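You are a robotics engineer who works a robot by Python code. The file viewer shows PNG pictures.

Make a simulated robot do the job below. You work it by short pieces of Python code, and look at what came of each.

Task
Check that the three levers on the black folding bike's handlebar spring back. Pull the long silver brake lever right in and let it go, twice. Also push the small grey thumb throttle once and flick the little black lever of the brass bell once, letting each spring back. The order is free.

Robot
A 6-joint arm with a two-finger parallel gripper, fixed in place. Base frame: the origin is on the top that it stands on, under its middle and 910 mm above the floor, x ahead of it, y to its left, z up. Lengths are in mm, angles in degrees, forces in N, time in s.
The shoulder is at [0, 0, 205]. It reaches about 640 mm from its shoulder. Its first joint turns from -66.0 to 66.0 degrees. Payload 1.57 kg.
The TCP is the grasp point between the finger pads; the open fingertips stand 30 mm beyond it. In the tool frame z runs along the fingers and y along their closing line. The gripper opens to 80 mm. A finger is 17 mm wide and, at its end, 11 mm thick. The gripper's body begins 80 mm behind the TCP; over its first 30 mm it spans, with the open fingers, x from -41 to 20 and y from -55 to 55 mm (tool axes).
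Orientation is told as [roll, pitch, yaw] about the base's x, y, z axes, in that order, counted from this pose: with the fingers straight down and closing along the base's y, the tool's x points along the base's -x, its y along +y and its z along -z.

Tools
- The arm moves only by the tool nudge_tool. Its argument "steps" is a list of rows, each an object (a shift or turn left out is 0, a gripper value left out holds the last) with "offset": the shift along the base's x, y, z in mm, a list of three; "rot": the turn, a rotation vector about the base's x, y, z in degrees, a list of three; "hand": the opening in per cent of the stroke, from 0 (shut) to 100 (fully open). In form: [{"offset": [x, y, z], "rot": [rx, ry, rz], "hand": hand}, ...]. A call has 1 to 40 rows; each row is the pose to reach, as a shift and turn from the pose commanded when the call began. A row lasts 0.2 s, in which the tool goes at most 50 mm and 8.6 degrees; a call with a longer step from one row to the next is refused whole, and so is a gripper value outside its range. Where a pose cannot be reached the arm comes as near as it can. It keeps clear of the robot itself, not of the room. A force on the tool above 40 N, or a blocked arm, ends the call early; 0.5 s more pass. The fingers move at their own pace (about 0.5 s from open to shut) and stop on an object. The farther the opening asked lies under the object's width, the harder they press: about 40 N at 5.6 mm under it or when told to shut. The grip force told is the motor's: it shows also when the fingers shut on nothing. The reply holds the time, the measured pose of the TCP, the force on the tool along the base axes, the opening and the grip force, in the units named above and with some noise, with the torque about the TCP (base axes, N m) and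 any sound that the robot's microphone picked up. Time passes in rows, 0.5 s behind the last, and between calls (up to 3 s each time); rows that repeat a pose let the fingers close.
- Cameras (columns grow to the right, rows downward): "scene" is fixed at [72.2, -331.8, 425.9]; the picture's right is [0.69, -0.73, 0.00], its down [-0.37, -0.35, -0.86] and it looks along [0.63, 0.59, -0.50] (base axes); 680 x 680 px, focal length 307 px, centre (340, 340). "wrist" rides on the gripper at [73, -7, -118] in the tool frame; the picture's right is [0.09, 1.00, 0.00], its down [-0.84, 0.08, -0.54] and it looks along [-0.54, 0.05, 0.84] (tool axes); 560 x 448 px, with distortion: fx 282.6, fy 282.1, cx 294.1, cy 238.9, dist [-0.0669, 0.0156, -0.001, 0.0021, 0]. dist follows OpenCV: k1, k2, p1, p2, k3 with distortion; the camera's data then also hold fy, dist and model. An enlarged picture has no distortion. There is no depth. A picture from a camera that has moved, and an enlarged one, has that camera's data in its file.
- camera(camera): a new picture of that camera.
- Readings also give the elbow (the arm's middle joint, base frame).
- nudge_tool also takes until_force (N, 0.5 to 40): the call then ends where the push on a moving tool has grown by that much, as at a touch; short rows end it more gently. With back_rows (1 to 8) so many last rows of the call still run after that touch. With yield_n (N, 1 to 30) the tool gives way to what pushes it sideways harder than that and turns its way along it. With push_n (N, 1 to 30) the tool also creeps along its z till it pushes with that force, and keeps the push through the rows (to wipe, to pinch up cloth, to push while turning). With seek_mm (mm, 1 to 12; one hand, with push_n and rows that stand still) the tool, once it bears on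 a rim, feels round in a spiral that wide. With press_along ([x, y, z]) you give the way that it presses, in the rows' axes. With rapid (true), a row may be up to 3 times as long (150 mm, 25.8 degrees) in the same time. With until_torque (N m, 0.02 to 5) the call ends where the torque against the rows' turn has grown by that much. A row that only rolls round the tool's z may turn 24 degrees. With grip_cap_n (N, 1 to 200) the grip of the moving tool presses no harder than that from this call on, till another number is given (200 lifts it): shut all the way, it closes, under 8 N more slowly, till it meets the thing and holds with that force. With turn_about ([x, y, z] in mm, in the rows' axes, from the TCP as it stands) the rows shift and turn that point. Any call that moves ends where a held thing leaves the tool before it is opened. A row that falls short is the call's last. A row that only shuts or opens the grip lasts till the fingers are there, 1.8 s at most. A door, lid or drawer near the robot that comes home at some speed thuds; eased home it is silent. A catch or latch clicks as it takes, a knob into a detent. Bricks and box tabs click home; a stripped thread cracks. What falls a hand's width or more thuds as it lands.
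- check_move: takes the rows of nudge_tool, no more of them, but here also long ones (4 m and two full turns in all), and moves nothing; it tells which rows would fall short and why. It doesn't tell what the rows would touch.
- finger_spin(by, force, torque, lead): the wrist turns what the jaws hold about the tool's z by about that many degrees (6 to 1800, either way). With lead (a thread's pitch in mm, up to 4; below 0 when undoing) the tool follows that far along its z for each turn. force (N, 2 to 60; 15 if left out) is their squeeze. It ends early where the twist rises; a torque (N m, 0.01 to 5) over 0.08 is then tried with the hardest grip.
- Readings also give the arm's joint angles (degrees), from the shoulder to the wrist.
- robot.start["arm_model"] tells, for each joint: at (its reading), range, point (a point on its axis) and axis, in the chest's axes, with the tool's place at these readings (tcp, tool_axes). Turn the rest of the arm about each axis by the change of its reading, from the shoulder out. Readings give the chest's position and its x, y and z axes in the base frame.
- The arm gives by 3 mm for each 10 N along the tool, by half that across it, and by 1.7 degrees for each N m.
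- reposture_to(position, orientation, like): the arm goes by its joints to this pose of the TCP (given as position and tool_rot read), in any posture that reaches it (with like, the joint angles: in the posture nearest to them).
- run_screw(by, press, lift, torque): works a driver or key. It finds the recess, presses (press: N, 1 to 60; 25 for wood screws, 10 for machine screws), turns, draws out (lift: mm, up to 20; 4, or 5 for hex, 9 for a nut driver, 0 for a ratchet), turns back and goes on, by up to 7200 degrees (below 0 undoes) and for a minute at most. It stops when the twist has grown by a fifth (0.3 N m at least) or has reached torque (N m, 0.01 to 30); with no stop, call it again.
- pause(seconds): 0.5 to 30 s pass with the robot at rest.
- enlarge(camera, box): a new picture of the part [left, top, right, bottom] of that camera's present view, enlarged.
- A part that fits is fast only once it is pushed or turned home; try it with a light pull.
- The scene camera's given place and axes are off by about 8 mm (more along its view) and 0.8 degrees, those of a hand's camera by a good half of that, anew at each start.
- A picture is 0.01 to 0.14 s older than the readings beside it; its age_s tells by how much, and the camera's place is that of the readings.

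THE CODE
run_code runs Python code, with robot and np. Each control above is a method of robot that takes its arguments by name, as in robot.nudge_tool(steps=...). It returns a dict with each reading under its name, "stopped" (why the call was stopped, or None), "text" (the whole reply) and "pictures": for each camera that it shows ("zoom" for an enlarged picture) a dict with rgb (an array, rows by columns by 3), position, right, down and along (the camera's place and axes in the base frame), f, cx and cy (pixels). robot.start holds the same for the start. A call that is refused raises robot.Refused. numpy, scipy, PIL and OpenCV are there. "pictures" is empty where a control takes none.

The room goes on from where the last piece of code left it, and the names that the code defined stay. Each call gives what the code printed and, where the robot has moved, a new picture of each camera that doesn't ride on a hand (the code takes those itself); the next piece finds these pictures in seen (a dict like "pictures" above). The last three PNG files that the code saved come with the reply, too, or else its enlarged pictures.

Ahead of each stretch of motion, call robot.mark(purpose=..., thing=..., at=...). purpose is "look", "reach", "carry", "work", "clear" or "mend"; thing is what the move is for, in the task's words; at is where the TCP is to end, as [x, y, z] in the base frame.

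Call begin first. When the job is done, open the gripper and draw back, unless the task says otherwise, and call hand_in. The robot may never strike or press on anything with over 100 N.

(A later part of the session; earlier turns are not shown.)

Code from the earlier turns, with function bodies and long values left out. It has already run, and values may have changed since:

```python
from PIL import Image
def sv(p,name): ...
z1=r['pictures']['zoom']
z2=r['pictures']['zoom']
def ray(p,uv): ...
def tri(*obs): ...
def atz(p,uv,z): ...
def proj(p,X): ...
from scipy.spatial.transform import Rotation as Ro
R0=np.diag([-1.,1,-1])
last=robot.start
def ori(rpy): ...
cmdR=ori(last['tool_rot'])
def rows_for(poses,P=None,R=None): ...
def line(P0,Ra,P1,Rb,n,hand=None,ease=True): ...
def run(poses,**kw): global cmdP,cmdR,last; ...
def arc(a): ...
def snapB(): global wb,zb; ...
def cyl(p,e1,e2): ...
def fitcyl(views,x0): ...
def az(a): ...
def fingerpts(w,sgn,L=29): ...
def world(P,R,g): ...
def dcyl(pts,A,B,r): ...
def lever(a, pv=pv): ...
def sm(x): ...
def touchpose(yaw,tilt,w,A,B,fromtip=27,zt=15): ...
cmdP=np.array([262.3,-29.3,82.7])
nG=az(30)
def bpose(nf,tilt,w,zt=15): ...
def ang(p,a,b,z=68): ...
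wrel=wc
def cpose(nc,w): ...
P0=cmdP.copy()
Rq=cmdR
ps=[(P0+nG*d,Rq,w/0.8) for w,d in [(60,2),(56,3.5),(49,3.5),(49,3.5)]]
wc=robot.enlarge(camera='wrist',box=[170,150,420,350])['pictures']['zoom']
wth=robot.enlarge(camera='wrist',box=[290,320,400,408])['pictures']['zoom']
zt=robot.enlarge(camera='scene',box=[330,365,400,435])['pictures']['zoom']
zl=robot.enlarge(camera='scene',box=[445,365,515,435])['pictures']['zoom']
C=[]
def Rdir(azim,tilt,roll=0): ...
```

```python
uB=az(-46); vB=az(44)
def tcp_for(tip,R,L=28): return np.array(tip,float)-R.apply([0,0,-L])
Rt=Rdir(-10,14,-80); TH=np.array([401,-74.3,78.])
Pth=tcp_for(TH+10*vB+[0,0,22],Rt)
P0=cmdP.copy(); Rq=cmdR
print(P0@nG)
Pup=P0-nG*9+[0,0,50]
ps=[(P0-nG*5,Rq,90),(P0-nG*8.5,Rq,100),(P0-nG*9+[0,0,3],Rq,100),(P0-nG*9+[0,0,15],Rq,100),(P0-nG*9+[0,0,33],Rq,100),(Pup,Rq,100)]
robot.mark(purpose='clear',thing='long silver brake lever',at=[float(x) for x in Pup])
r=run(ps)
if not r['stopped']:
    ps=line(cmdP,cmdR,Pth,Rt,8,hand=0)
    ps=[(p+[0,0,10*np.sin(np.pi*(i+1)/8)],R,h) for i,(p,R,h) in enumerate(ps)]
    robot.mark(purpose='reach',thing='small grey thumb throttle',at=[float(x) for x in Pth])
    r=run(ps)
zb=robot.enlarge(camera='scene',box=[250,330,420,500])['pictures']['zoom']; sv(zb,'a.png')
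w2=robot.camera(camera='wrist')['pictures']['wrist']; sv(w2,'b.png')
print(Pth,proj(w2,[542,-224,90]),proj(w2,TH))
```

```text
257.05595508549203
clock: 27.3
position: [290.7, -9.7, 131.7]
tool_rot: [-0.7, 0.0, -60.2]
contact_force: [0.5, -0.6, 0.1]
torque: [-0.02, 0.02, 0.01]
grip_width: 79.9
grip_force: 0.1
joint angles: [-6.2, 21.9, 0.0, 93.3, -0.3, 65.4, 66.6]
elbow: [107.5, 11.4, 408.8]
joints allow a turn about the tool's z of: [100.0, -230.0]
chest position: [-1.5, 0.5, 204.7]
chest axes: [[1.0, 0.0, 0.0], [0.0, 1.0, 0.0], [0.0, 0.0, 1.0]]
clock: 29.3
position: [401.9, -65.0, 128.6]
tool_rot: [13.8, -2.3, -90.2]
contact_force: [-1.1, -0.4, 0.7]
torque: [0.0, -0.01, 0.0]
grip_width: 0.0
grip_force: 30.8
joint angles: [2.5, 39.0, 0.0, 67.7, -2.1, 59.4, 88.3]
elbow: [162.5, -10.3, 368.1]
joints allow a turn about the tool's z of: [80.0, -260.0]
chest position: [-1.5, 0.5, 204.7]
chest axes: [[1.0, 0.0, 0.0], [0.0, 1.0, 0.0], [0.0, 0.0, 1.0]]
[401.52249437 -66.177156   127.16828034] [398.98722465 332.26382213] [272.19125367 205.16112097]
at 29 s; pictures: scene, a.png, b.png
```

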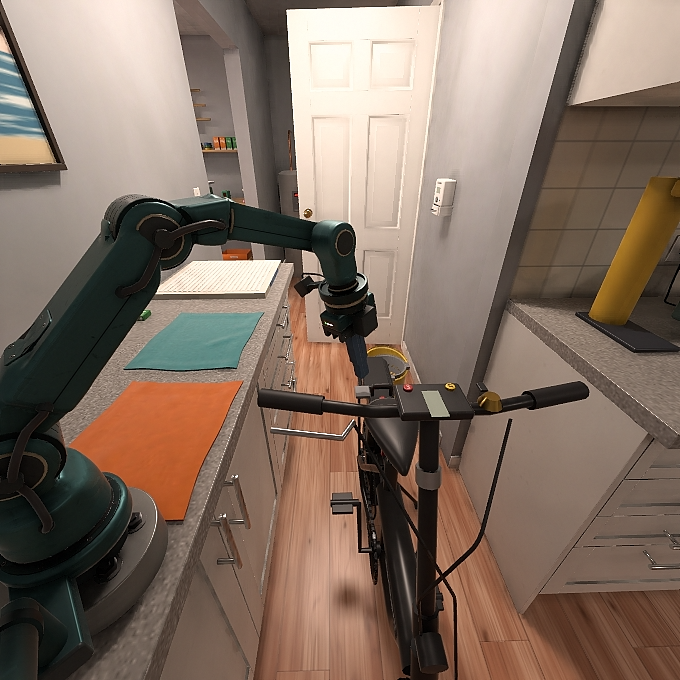

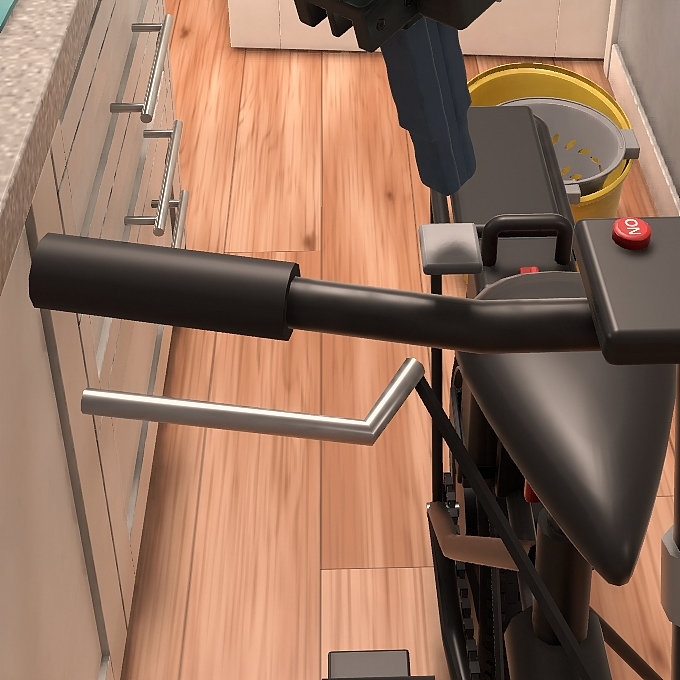

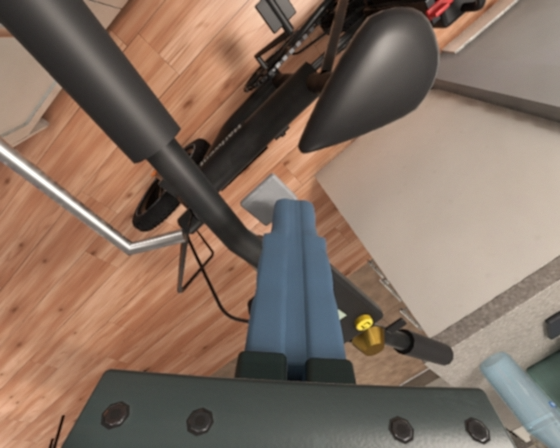

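```python
print('brake rest',ang(zb,(370,433),(84,402)))
wl=robot.enlarge(camera='wrist',box=[340,295,430,367])['pictures']['zoom']; sv(wl,'c.png')
zl=robot.enlarge(camera='scene',box=[445,365,515,435])['pictures']['zoom']
zt0=robot.enlarge(camera='scene',box=[330,365,400,435])['pictures']['zoom']
P0=cmdP.copy()
ds=[5,10,14,17]+list(np.arange(19,42,2))
robot.mark(purpose='work',thing='small grey thumb throttle',at=[float(x) for x in P0-[0,0,ds[-1]]])
r=run([(P0-[0,0,d],Rt) for d in ds],until_force=9)
def snapT():
    global zt,wt
    zt=robot.enlarge(camera='scene',box=[330,365,400,435])['pictures']['zoom']; sv(zt,'a.png')
    wt=robot.enlarge(camera='wrist',box=[190,130,390,290])['pictures']['zoom']; sv(wt,'b.png')
snapT()
```

```text
brake rest 125.4
clock: 33.2
position: [400.6, -65.7, 94.1]
tool_rot: [13.9, -2.4, -90.1]
contact_force: [0.2, -0.1, 4.2]
torque: [0.0, 0.05, 0.0]
grip_width: 0.0
grip_force: 31.1
joint angles: [2.7, 41.3, 0.0, 74.0, -2.3, 50.8, 88.4]
elbow: [169.6, -7.0, 358.6]
joints allow a turn about the tool's z of: [80.0, -260.0]
chest position: [-1.5, 0.5, 204.7]
chest axes: [[1.0, 0.0, 0.0], [0.0, 1.0, 0.0], [0.0, 0.0, 1.0]]
heard: click
stopped in row 16: the force on the tool changed by as much as was asked; the commanded pose now lies on the row's line, as far along as the tool got
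at 33 s; pictures: scene, c.png, a.png, b.png
```

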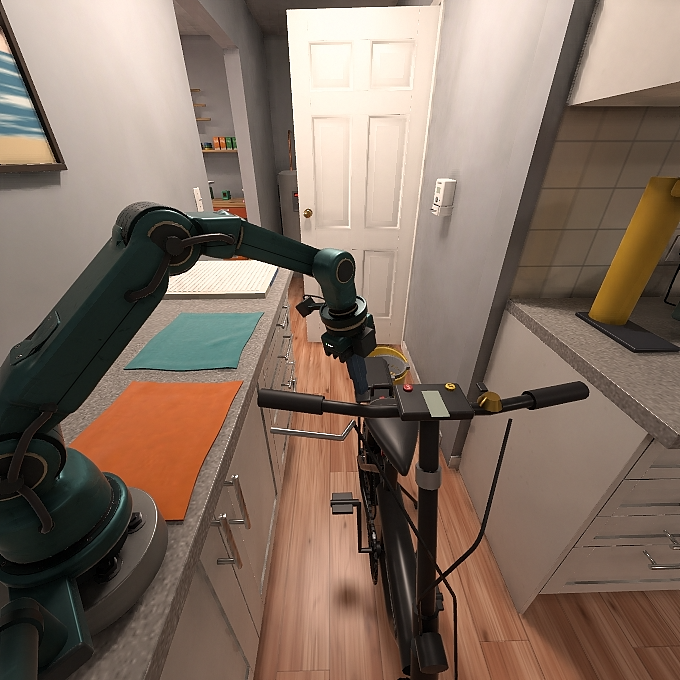

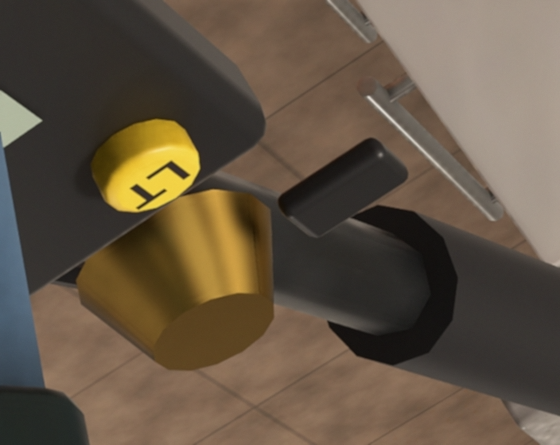

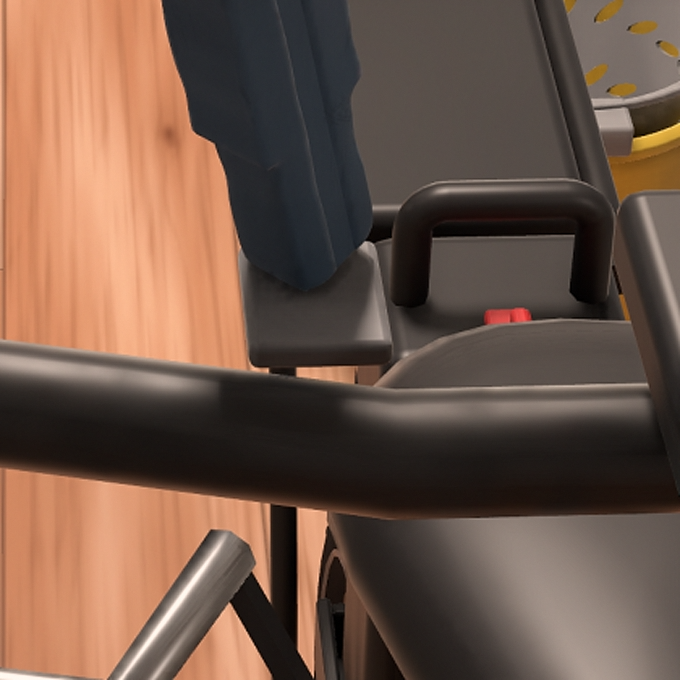

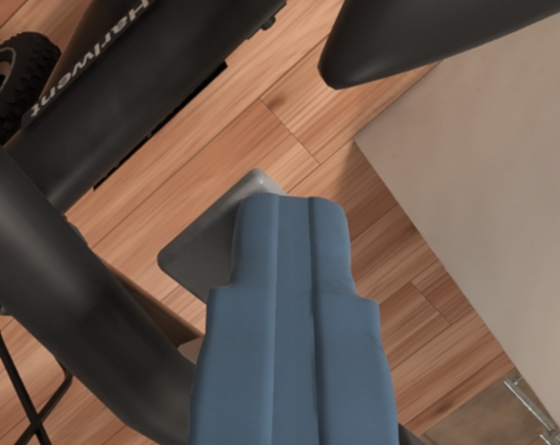

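```python
print('lever',tri((zl,(361,211)),(wl,(348,196))))
for a,b in [((345,248),(287,213)),((305,177),(380,155)),((375,174),(407,178)),((420,246),(317,236))]: print(tri((zl,a),(wl,b)))
print('bell',tri((zl,(461,303)),(wl,(214,331))),'LT',tri((zl,(52,205)),(wl,(152,177))))
print('throttle front edge z when pressed',[ (z,atz(zt,(318,344),z)) for z in (70,68,66)],atz(zt0,(322,304),78))
am=robot.start['arm_model']
for a,t,ro in [(-23,48,-90),(-28,50,-90),(-32,52,-90)]:
    R=Rdir(a,t,ro)
    for tip in ([552,-224,115],[552,-224,85],[566,-210,85]):
        P=tcp_for(tip,R); print(a,t,tip,P.round(),robot.check_move(steps=rows_for([(P,R)]))['text'],np.linalg.norm(P-R.apply([0,0,-214])-[0,0,205]).round())
```

```text
lever (array([ 544. , -223.3,   85.8]), [2.2, 2.2])
(array([ 532.2, -225.3,   85.9]), [2.0, 2.0])
(array([ 546.4, -212.2,   86. ]), [2.2, 2.2])
(array([ 555.7, -221.1,   85.8]), [2.5, 2.5])
(array([ 541.7, -234.6,   85.6]), [2.2, 2.2])
bell (array([ 520.8, -247.4,   93.1]), [2.3, 2.3]) LT (array([ 489.5, -188.6,   99.9]), [2.3, 2.3])
throttle front edge z when pressed [(70, array([392.2, -83.4,  70. ])), (68, array([394., -82.,  68.])), (66, array([395.8, -80.6,  66. ]))] [393.5 -82.9  78. ]
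-23 48 [552, -224, 115] [ 533. -216.  134.] every row is in reach 422.0
-23 48 [552, -224, 85] [ 533. -216.  104.] every row is in reach 418.0
-23 48 [566, -210, 85] [ 547. -202.  104.] would fall short: row 1 (row 1: the arm is stretched; short by 7.0 mm and 1.0 degrees; another posture of the arm reaches the last pose) 426.0
-28 50 [552, -224, 115] [ 533. -214.  133.] every row is in reach 417.0
-28 50 [552, -224, 85] [ 533. -214.  103.] every row is in reach 413.0
-28 50 [566, -210, 85] [ 547. -200.  103.] every row is in reach 422.0
-32 52 [552, -224, 115] [ 533. -212.  132.] every row is in reach 413.0
-32 52 [552, -224, 85] [ 533. -212.  102.] every row is in reach 410.0
-32 52 [566, -210, 85] [ 547. -198.  102.] every row is in reach 420.0
at 33 s; pictures: scene
```

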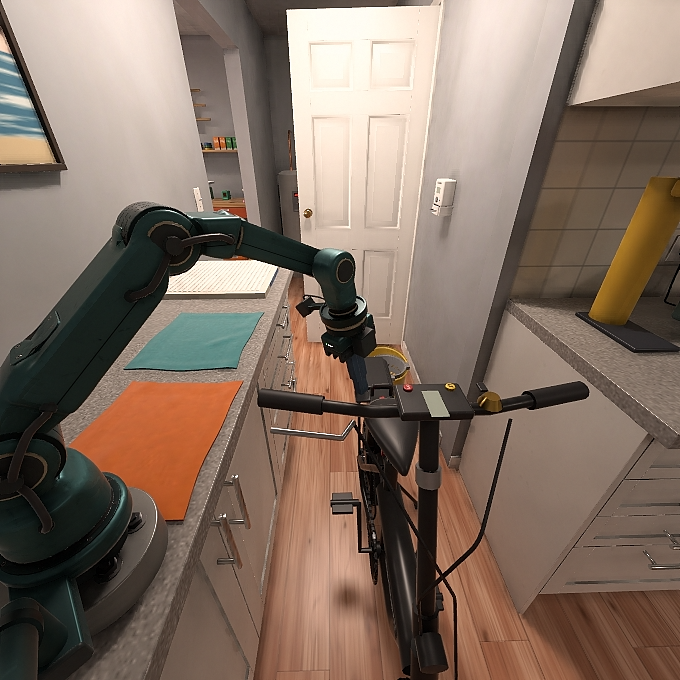

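```python
BL=np.array([544,-223.3,86.]); Rl=Rdir(-29,50.5,-90)
def tcp_edge(pt,R):
    c=[R.apply(R0@np.array([0,s*10,26.])) for s in (-1,1)]; e=min(c,key=lambda v:v[2]); return np.array(pt)-e
Pl=tcp_edge(BL+4*vB+[0,0,17],Rl); print(Pl)
P0=cmdP.copy(); Ra=cmdR; P1=P0+[0,0,48]
up=line(P0,Ra,P1,Ra,3)
go=line(P1,Ra,Pl,Rl,10); go=[(p+[0,0,22*np.sin(np.pi*(i+1)/10)],R) for i,(p,R,h) in enumerate(go)]
box=np.array([[x,y,z] for x in (-41,20) for y in (-55,55) for z in (-80,-110)])
for p,R in go: print(p.round(),round(min(world(p,R,fingerpts(0,s))[:,2].min() for s in (-1,1))),round(world(p,R,box)[:,2].min()))
ck=robot.check_move(steps=rows_for(up+go))['text']; print(ck)
if 'every row' in ck:
    robot.mark(purpose='clear',thing='small grey thumb throttle',at=[float(x) for x in P1]); run(up)
    robot.mark(purpose='reach',thing='little black lever of the brass bell',at=[float(x) for x in Pl]); run(go)
    zt=robot.enlarge(camera='scene',box=[330,365,400,435])['pictures']['zoom']; sv(zt,'a.png')
    zl1=robot.enlarge(camera='scene',box=[400,320,520,440])['pictures']['zoom']; sv(zl1,'b.png')
    wl1=robot.enlarge(camera='wrist',box=[170,130,390,306])['pictures']['zoom']; sv(wl1,'c.png')
```

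```text
[ 534.89379492 -213.87876837  127.25427956]
[404. -69. 149.] 117 211
[413. -80. 154.] 122 212
[428. -96. 157.] 125 210
[ 447. -117.  158.] 127 203
[ 468. -140.  157.] 126 194
[ 488. -163.  153.] 123 181
[ 507. -183.  148.] 119 168
[ 522. -200.  142.] 114 155
[ 532. -210.  134.] 107 144
[ 535. -214.  127.] 100 136
every row is in reach
clock: 34.3
position: [401.3, -66.3, 140.5]
tool_rot: [13.9, -2.4, -90.1]
contact_force: [0.7, 0.2, 0.2]
torque: [-0.02, 0.03, 0.01]
grip_width: 0.0
grip_force: 30.8
joint angles: [2.9, 38.3, 0.0, 64.9, -1.9, 62.8, 87.6]
elbow: [157.2, -8.3, 368.2]
joints allow a turn about the tool's z of: [80.0, -260.0]
chest position: [-1.5, 0.5, 204.7]
chest axes: [[1.0, 0.0, 0.0], [0.0, 1.0, 0.0], [0.0, 0.0, 1.0]]
clock: 36.8
position: [537.5, -215.2, 126.9]
tool_rot: [50.8, 0.1, -118.8]
contact_force: [0.4, 0.1, 0.0]
torque: [0.0, 0.01, -0.02]
grip_width: 0.0
grip_force: 31.1
joint angles: [14.1, 65.3, 0.0, 42.0, -27.2, 25.3, 124.4]
elbow: [206.7, -52.5, 278.6]
joints allow a turn about the tool's z of: [50.0, -300.0]
chest position: [-1.5, 0.5, 204.7]
chest axes: [[1.0, 0.0, 0.0], [0.0, 1.0, 0.0], [0.0, 0.0, 1.0]]
at 37 s; pictures: scene, a.png, b.png, c.png
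```

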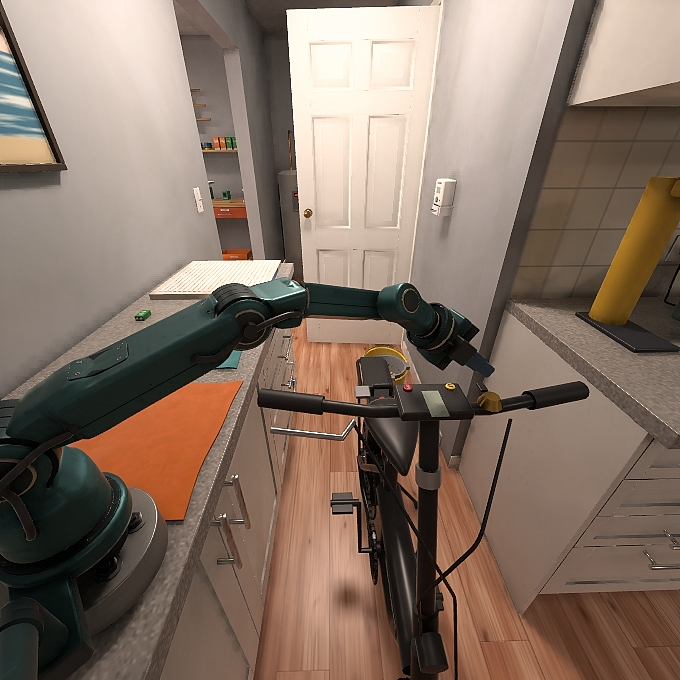

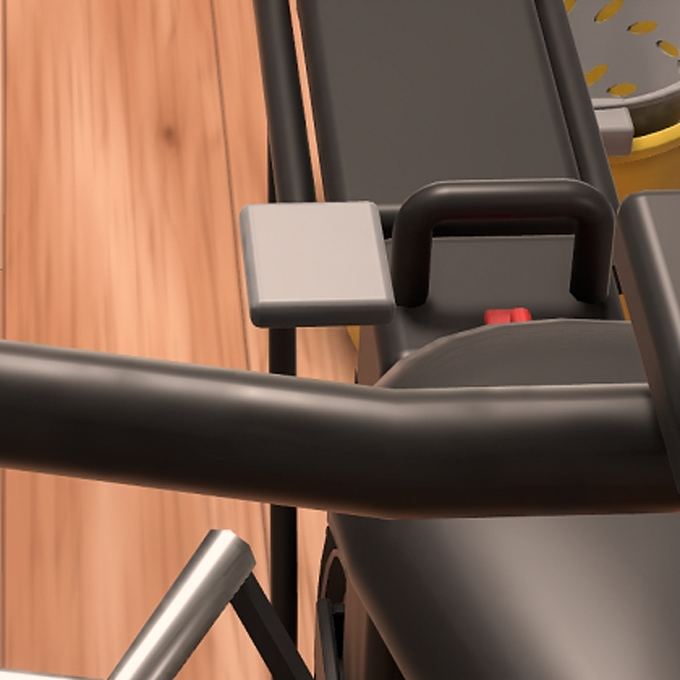

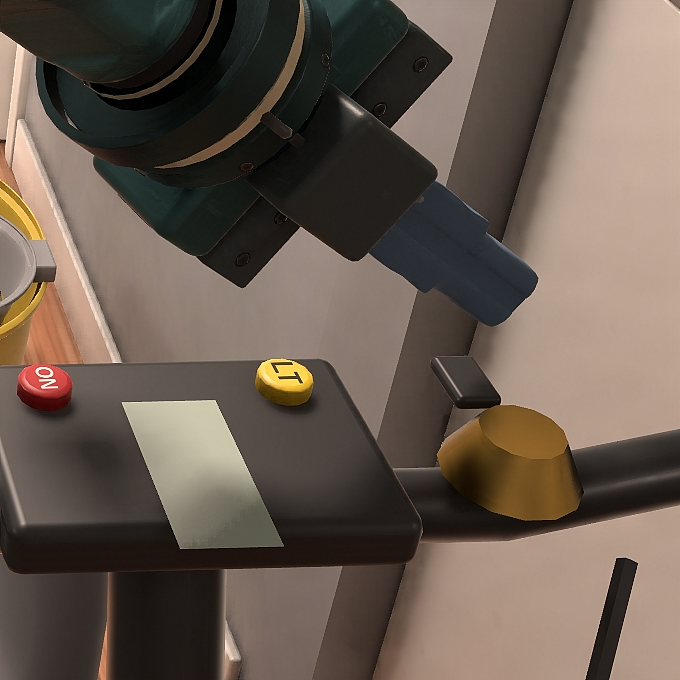

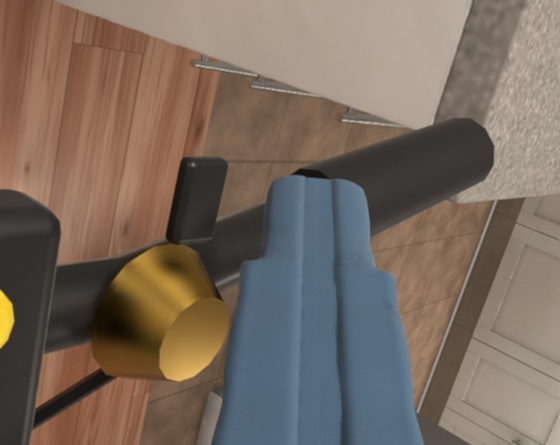

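```python
Pm=np.array(last['position']);Rm=ori(last['tool_rot'])
print('cam',wl1['position'],world(Pm,Rm,np.array([[73,-7,-118.]])))
L1=tri((zl1,(466,378)),(wl1,(202,200))); print('lever',L1,tri((wl,(348,196)),(wl1,(202,200))),atz(wl1,(202,200),86))
for L in (26,28,30):
  for x in (7.5,-7.5):
    X=world(Pm,Rm,np.array([[x,-10,L]]))[0]; print(L,x,X.round(1),proj(zl1,X).round(),proj(wl1,X).round(),'u,v',((X-L1[0])@uB).round(1),((X-L1[0])@vB).round(1))
print(proj(zl1,L1[0]),proj(wl1,L1[0]))
for q in [(-15,-44,-85),(-15,-50,-82),(-15,-55,-80),(-41,-20,-80)]:
    X=world(Pm,Rm,np.array([q],float))[0];print(q,X.round(),proj(zl1,X).round())
zl2=robot.enlarge(camera='scene',box=[455,350,515,410])['pictures']['zoom']; sv(zl2,'a.png')
```

```text
cam [ 489.8 -104.4  195. ] [[ 488.60035169 -105.15088326  196.18214994]]
lever (array([ 544.5, -222.6,   85.8]), [2.2, 2.2]) (array([ 543.3, -223.2,   83.5]), [0.6, 0.6]) [ 542.3 -219.9   86. ]
26 7.5 [ 553.3 -215.3  102.7] [460. 316.] [278. 179.] u,v 0.8 11.4
26 -7.5 [ 546.  -228.4  102.7] [495. 345.] [274. 237.] u,v 5.2 -2.9
28 7.5 [ 554.6 -216.   101.5] [464. 318.] [279. 175.] u,v 2.3 11.9
28 -7.5 [ 547.4 -229.1  101.4] [498. 347.] [275. 233.] u,v 6.7 -2.5
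30 7.5 [ 556.  -216.7  100.2] [467. 320.] [279. 171.] u,v 3.8 12.3
30 -7.5 [ 548.7 -229.9  100.2] [501. 349.] [275. 229.] u,v 8.2 -2.0
[460.22201751 382.73674729] [211.48488077 200.62113728]
(-15, -44, -85) [ 448. -183.  146.] [222. 307.]
(-15, -50, -82) [ 447. -183.  140.] [213. 328.]
(-15, -55, -80) [ 445. -182.  135.] [205. 344.]
(-41, -20, -80) [ 452. -215.  162.] [356. 303.]
at 37 s; pictures: a.png
```

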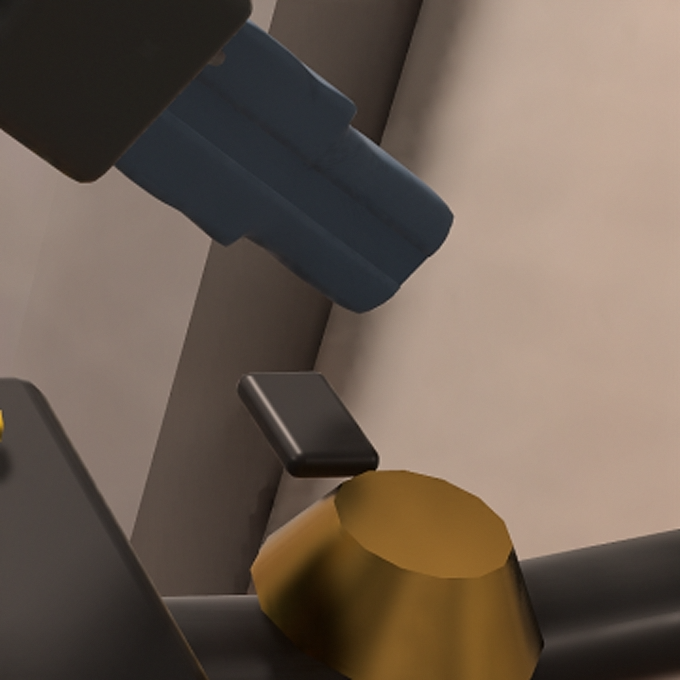

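```python
print(tri((zl1,(467,395)),(wl1,(202,200))))
P0=cmdP.copy(); sh=-3.5*uB-1.0*vB
ds=[5,10,14.5,18,21,24,27,30,32.5,34,34]
ps=[(P0+sh*min(1,(i+1)/2)-[0,0,d],Rl) for i,d in enumerate(ds)]+[(P0+sh-[0,0,8],Rl),(P0+sh+[0,0,2],Rl)]
robot.mark(purpose='work',thing='little black lever of the brass bell',at=[float(x) for x in ps[-1][0]])
r=run(ps,until_force=8,back_rows=2)
zl3=robot.enlarge(camera='scene',box=[400,320,520,440])['pictures']['zoom']; sv(zl3,'b.png')
wl3=robot.enlarge(camera='wrist',box=[170,130,390,306])['pictures']['zoom']; sv(wl3,'c.png')
```

```text
(array([ 544.9, -225.1,   81.7]), [0.5, 0.5])
clock: 40.0
position: [531.6, -213.5, 137.4]
tool_rot: [50.8, 0.1, -118.8]
contact_force: [1.2, 0.1, 0.1]
torque: [0.02, 0.02, 0.02]
grip_width: 0.0
grip_force: 31.1
joint angles: [14.1, 61.6, 0.0, 46.5, -27.9, 24.5, 125.2]
elbow: [200.2, -50.1, 290.3]
joints allow a turn about the tool's z of: [50.0, -300.0]
a touch in row 9; it went on from row 12
chest position: [-1.5, 0.5, 204.7]
chest axes: [[1.0, 0.0, 0.0], [0.0, 1.0, 0.0], [0.0, 0.0, 1.0]]
heard: click
at 40 s; pictures: scene, b.png, c.png
```

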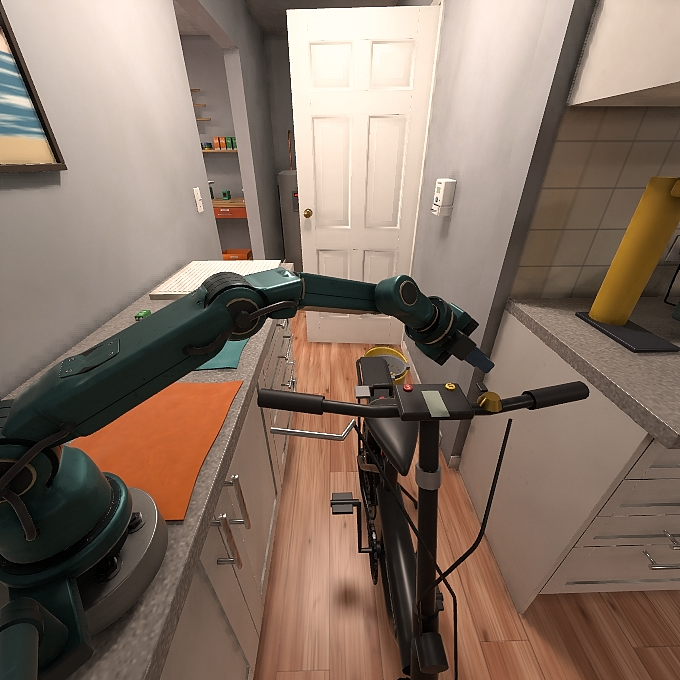

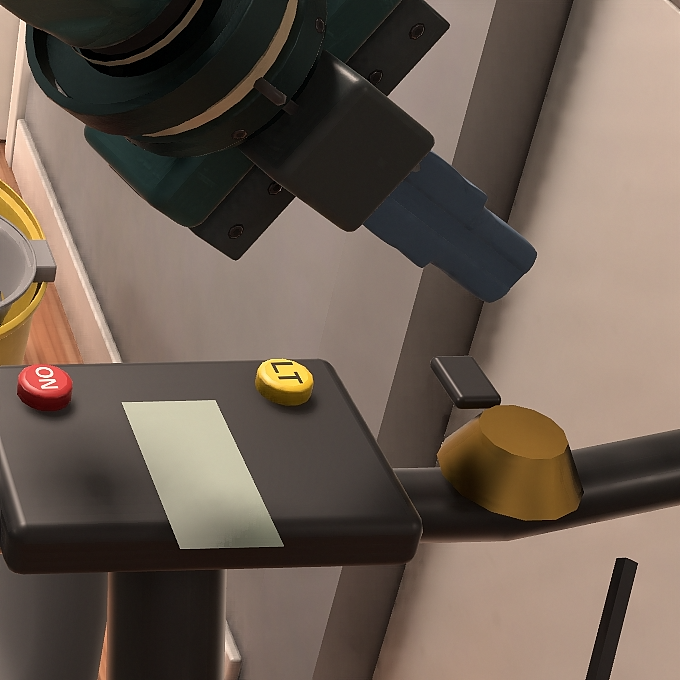

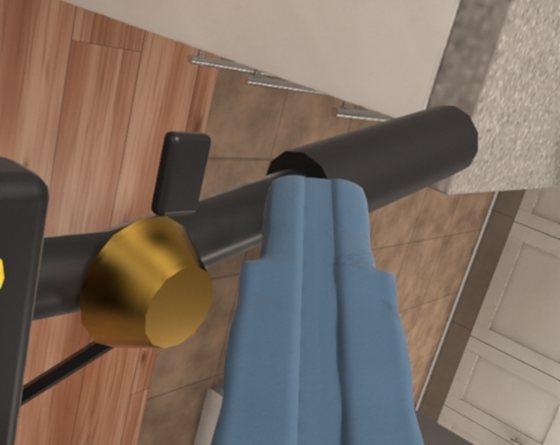

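```python
cmdP=np.array(last['position'],float); cmdR=ori(last['tool_rot'])
P0=cmdP.copy(); Pe=np.array([385,-115,270.]); Re=Rdir(-17,28,-85)
ps=line(P0,cmdR,Pe,Re,9)
ps=[(p,R,0 if i<2 else 100) for i,(p,R,h) in enumerate(ps)]
ck=robot.check_move(steps=rows_for(ps))['text']; print(ck)
if 'every row' in ck:
    robot.mark(purpose='clear',thing='little black lever of the brass bell',at=[float(x) for x in Pe]); run(ps)
    ze=robot.enlarge(camera='scene',box=[240,350,420,530])['pictures']['zoom']
    Image.fromarray(np.concatenate([z1['rgb'],ze['rgb']],1)).save('a.png')
    ze2=robot.enlarge(camera='scene',box=[440,340,620,520])['pictures']['zoom']
    Image.fromarray(np.concatenate([z2['rgb'],ze2['rgb']],1)).save('b.png')
    sv(robot.camera(camera='wrist')['pictures']['wrist'],'c.png')
```

```text
every row is in reach
clock: 42.2
position: [386.5, -113.6, 270.6]
tool_rot: [27.8, -2.6, -102.9]
contact_force: [-0.1, 0.5, -0.3]
torque: [0.0, 0.04, 0.0]
grip_width: 79.8
grip_force: 0.1
joint angles: [8.4, 24.0, 0.0, 57.3, -4.6, 71.2, 94.3]
elbow: [112.3, -14.3, 402.2]
joints allow a turn about the tool's z of: [70.0, -260.0]
chest position: [-1.5, 0.5, 204.7]
chest axes: [[1.0, 0.0, 0.0], [0.0, 1.0, 0.0], [0.0, 0.0, 1.0]]
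at 42 s; pictures: scene, a.png, b.png, c.png
```

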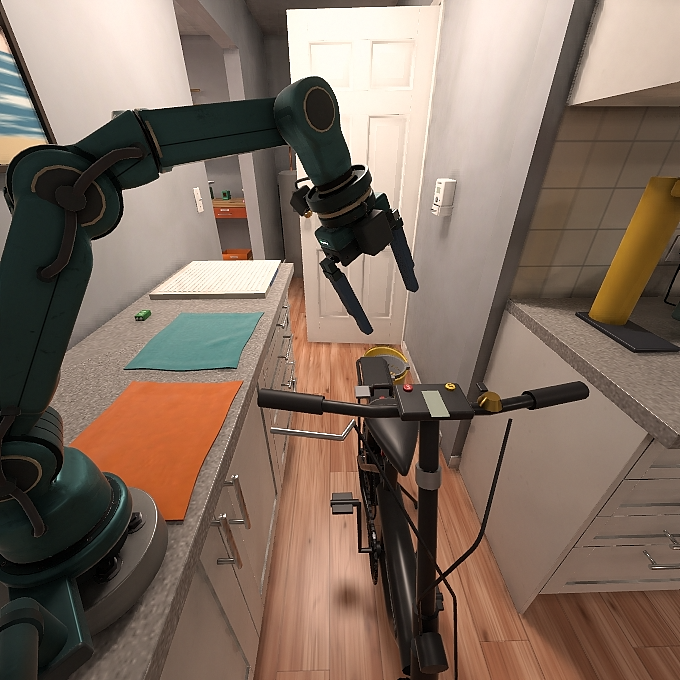

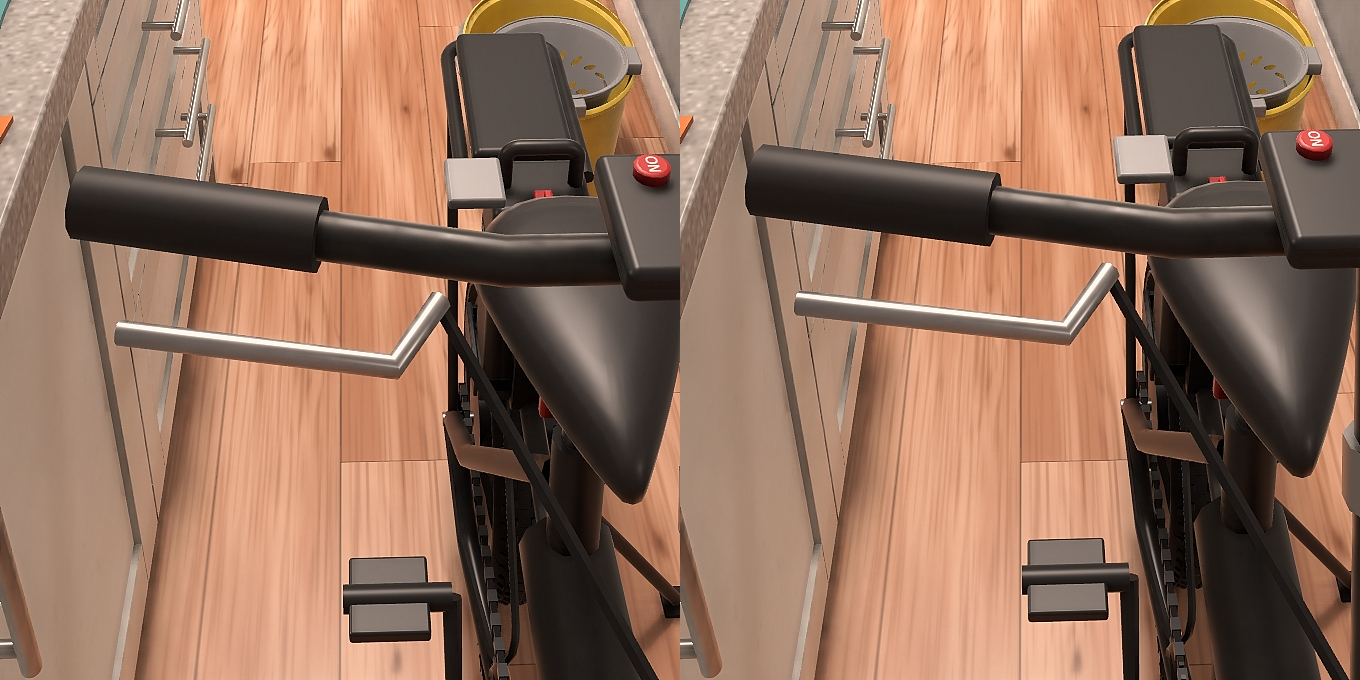

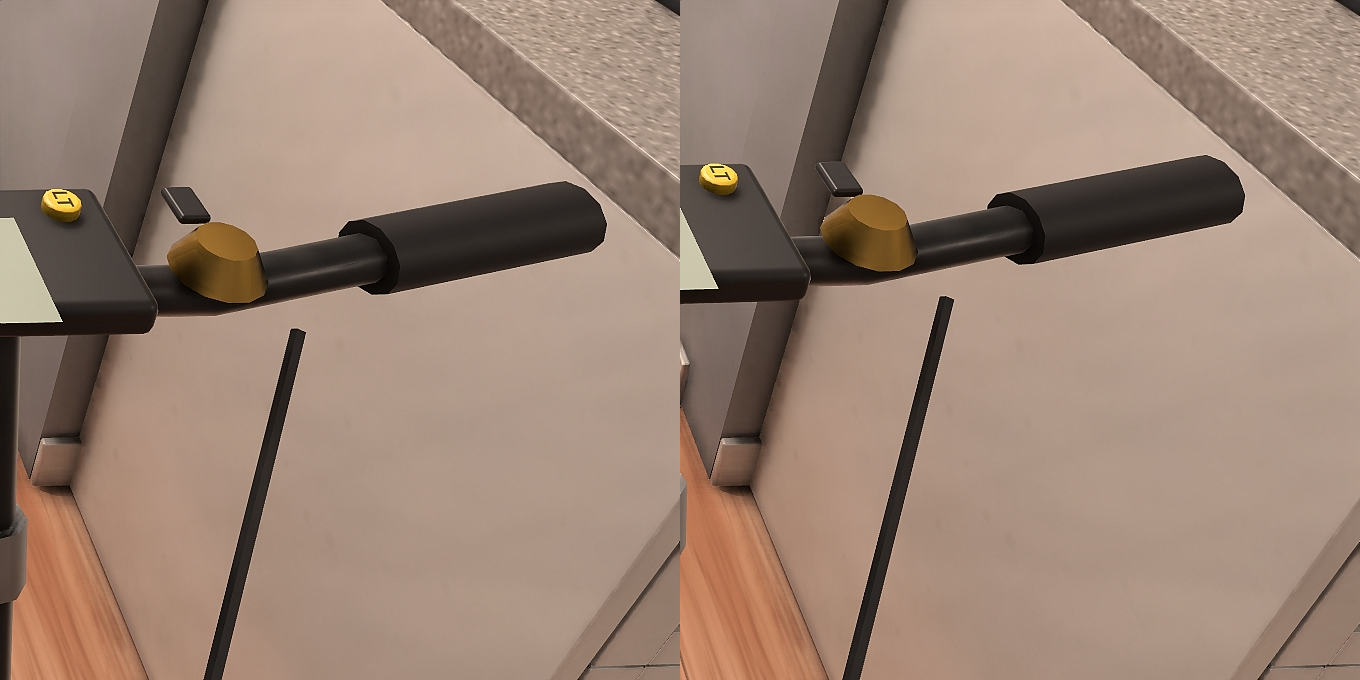

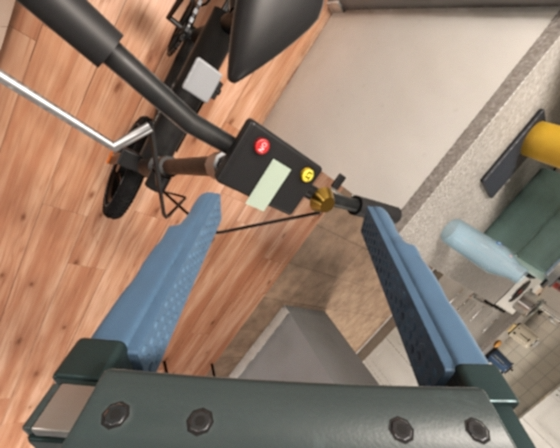

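Request:
hand_in()

```text
Handed in.
```

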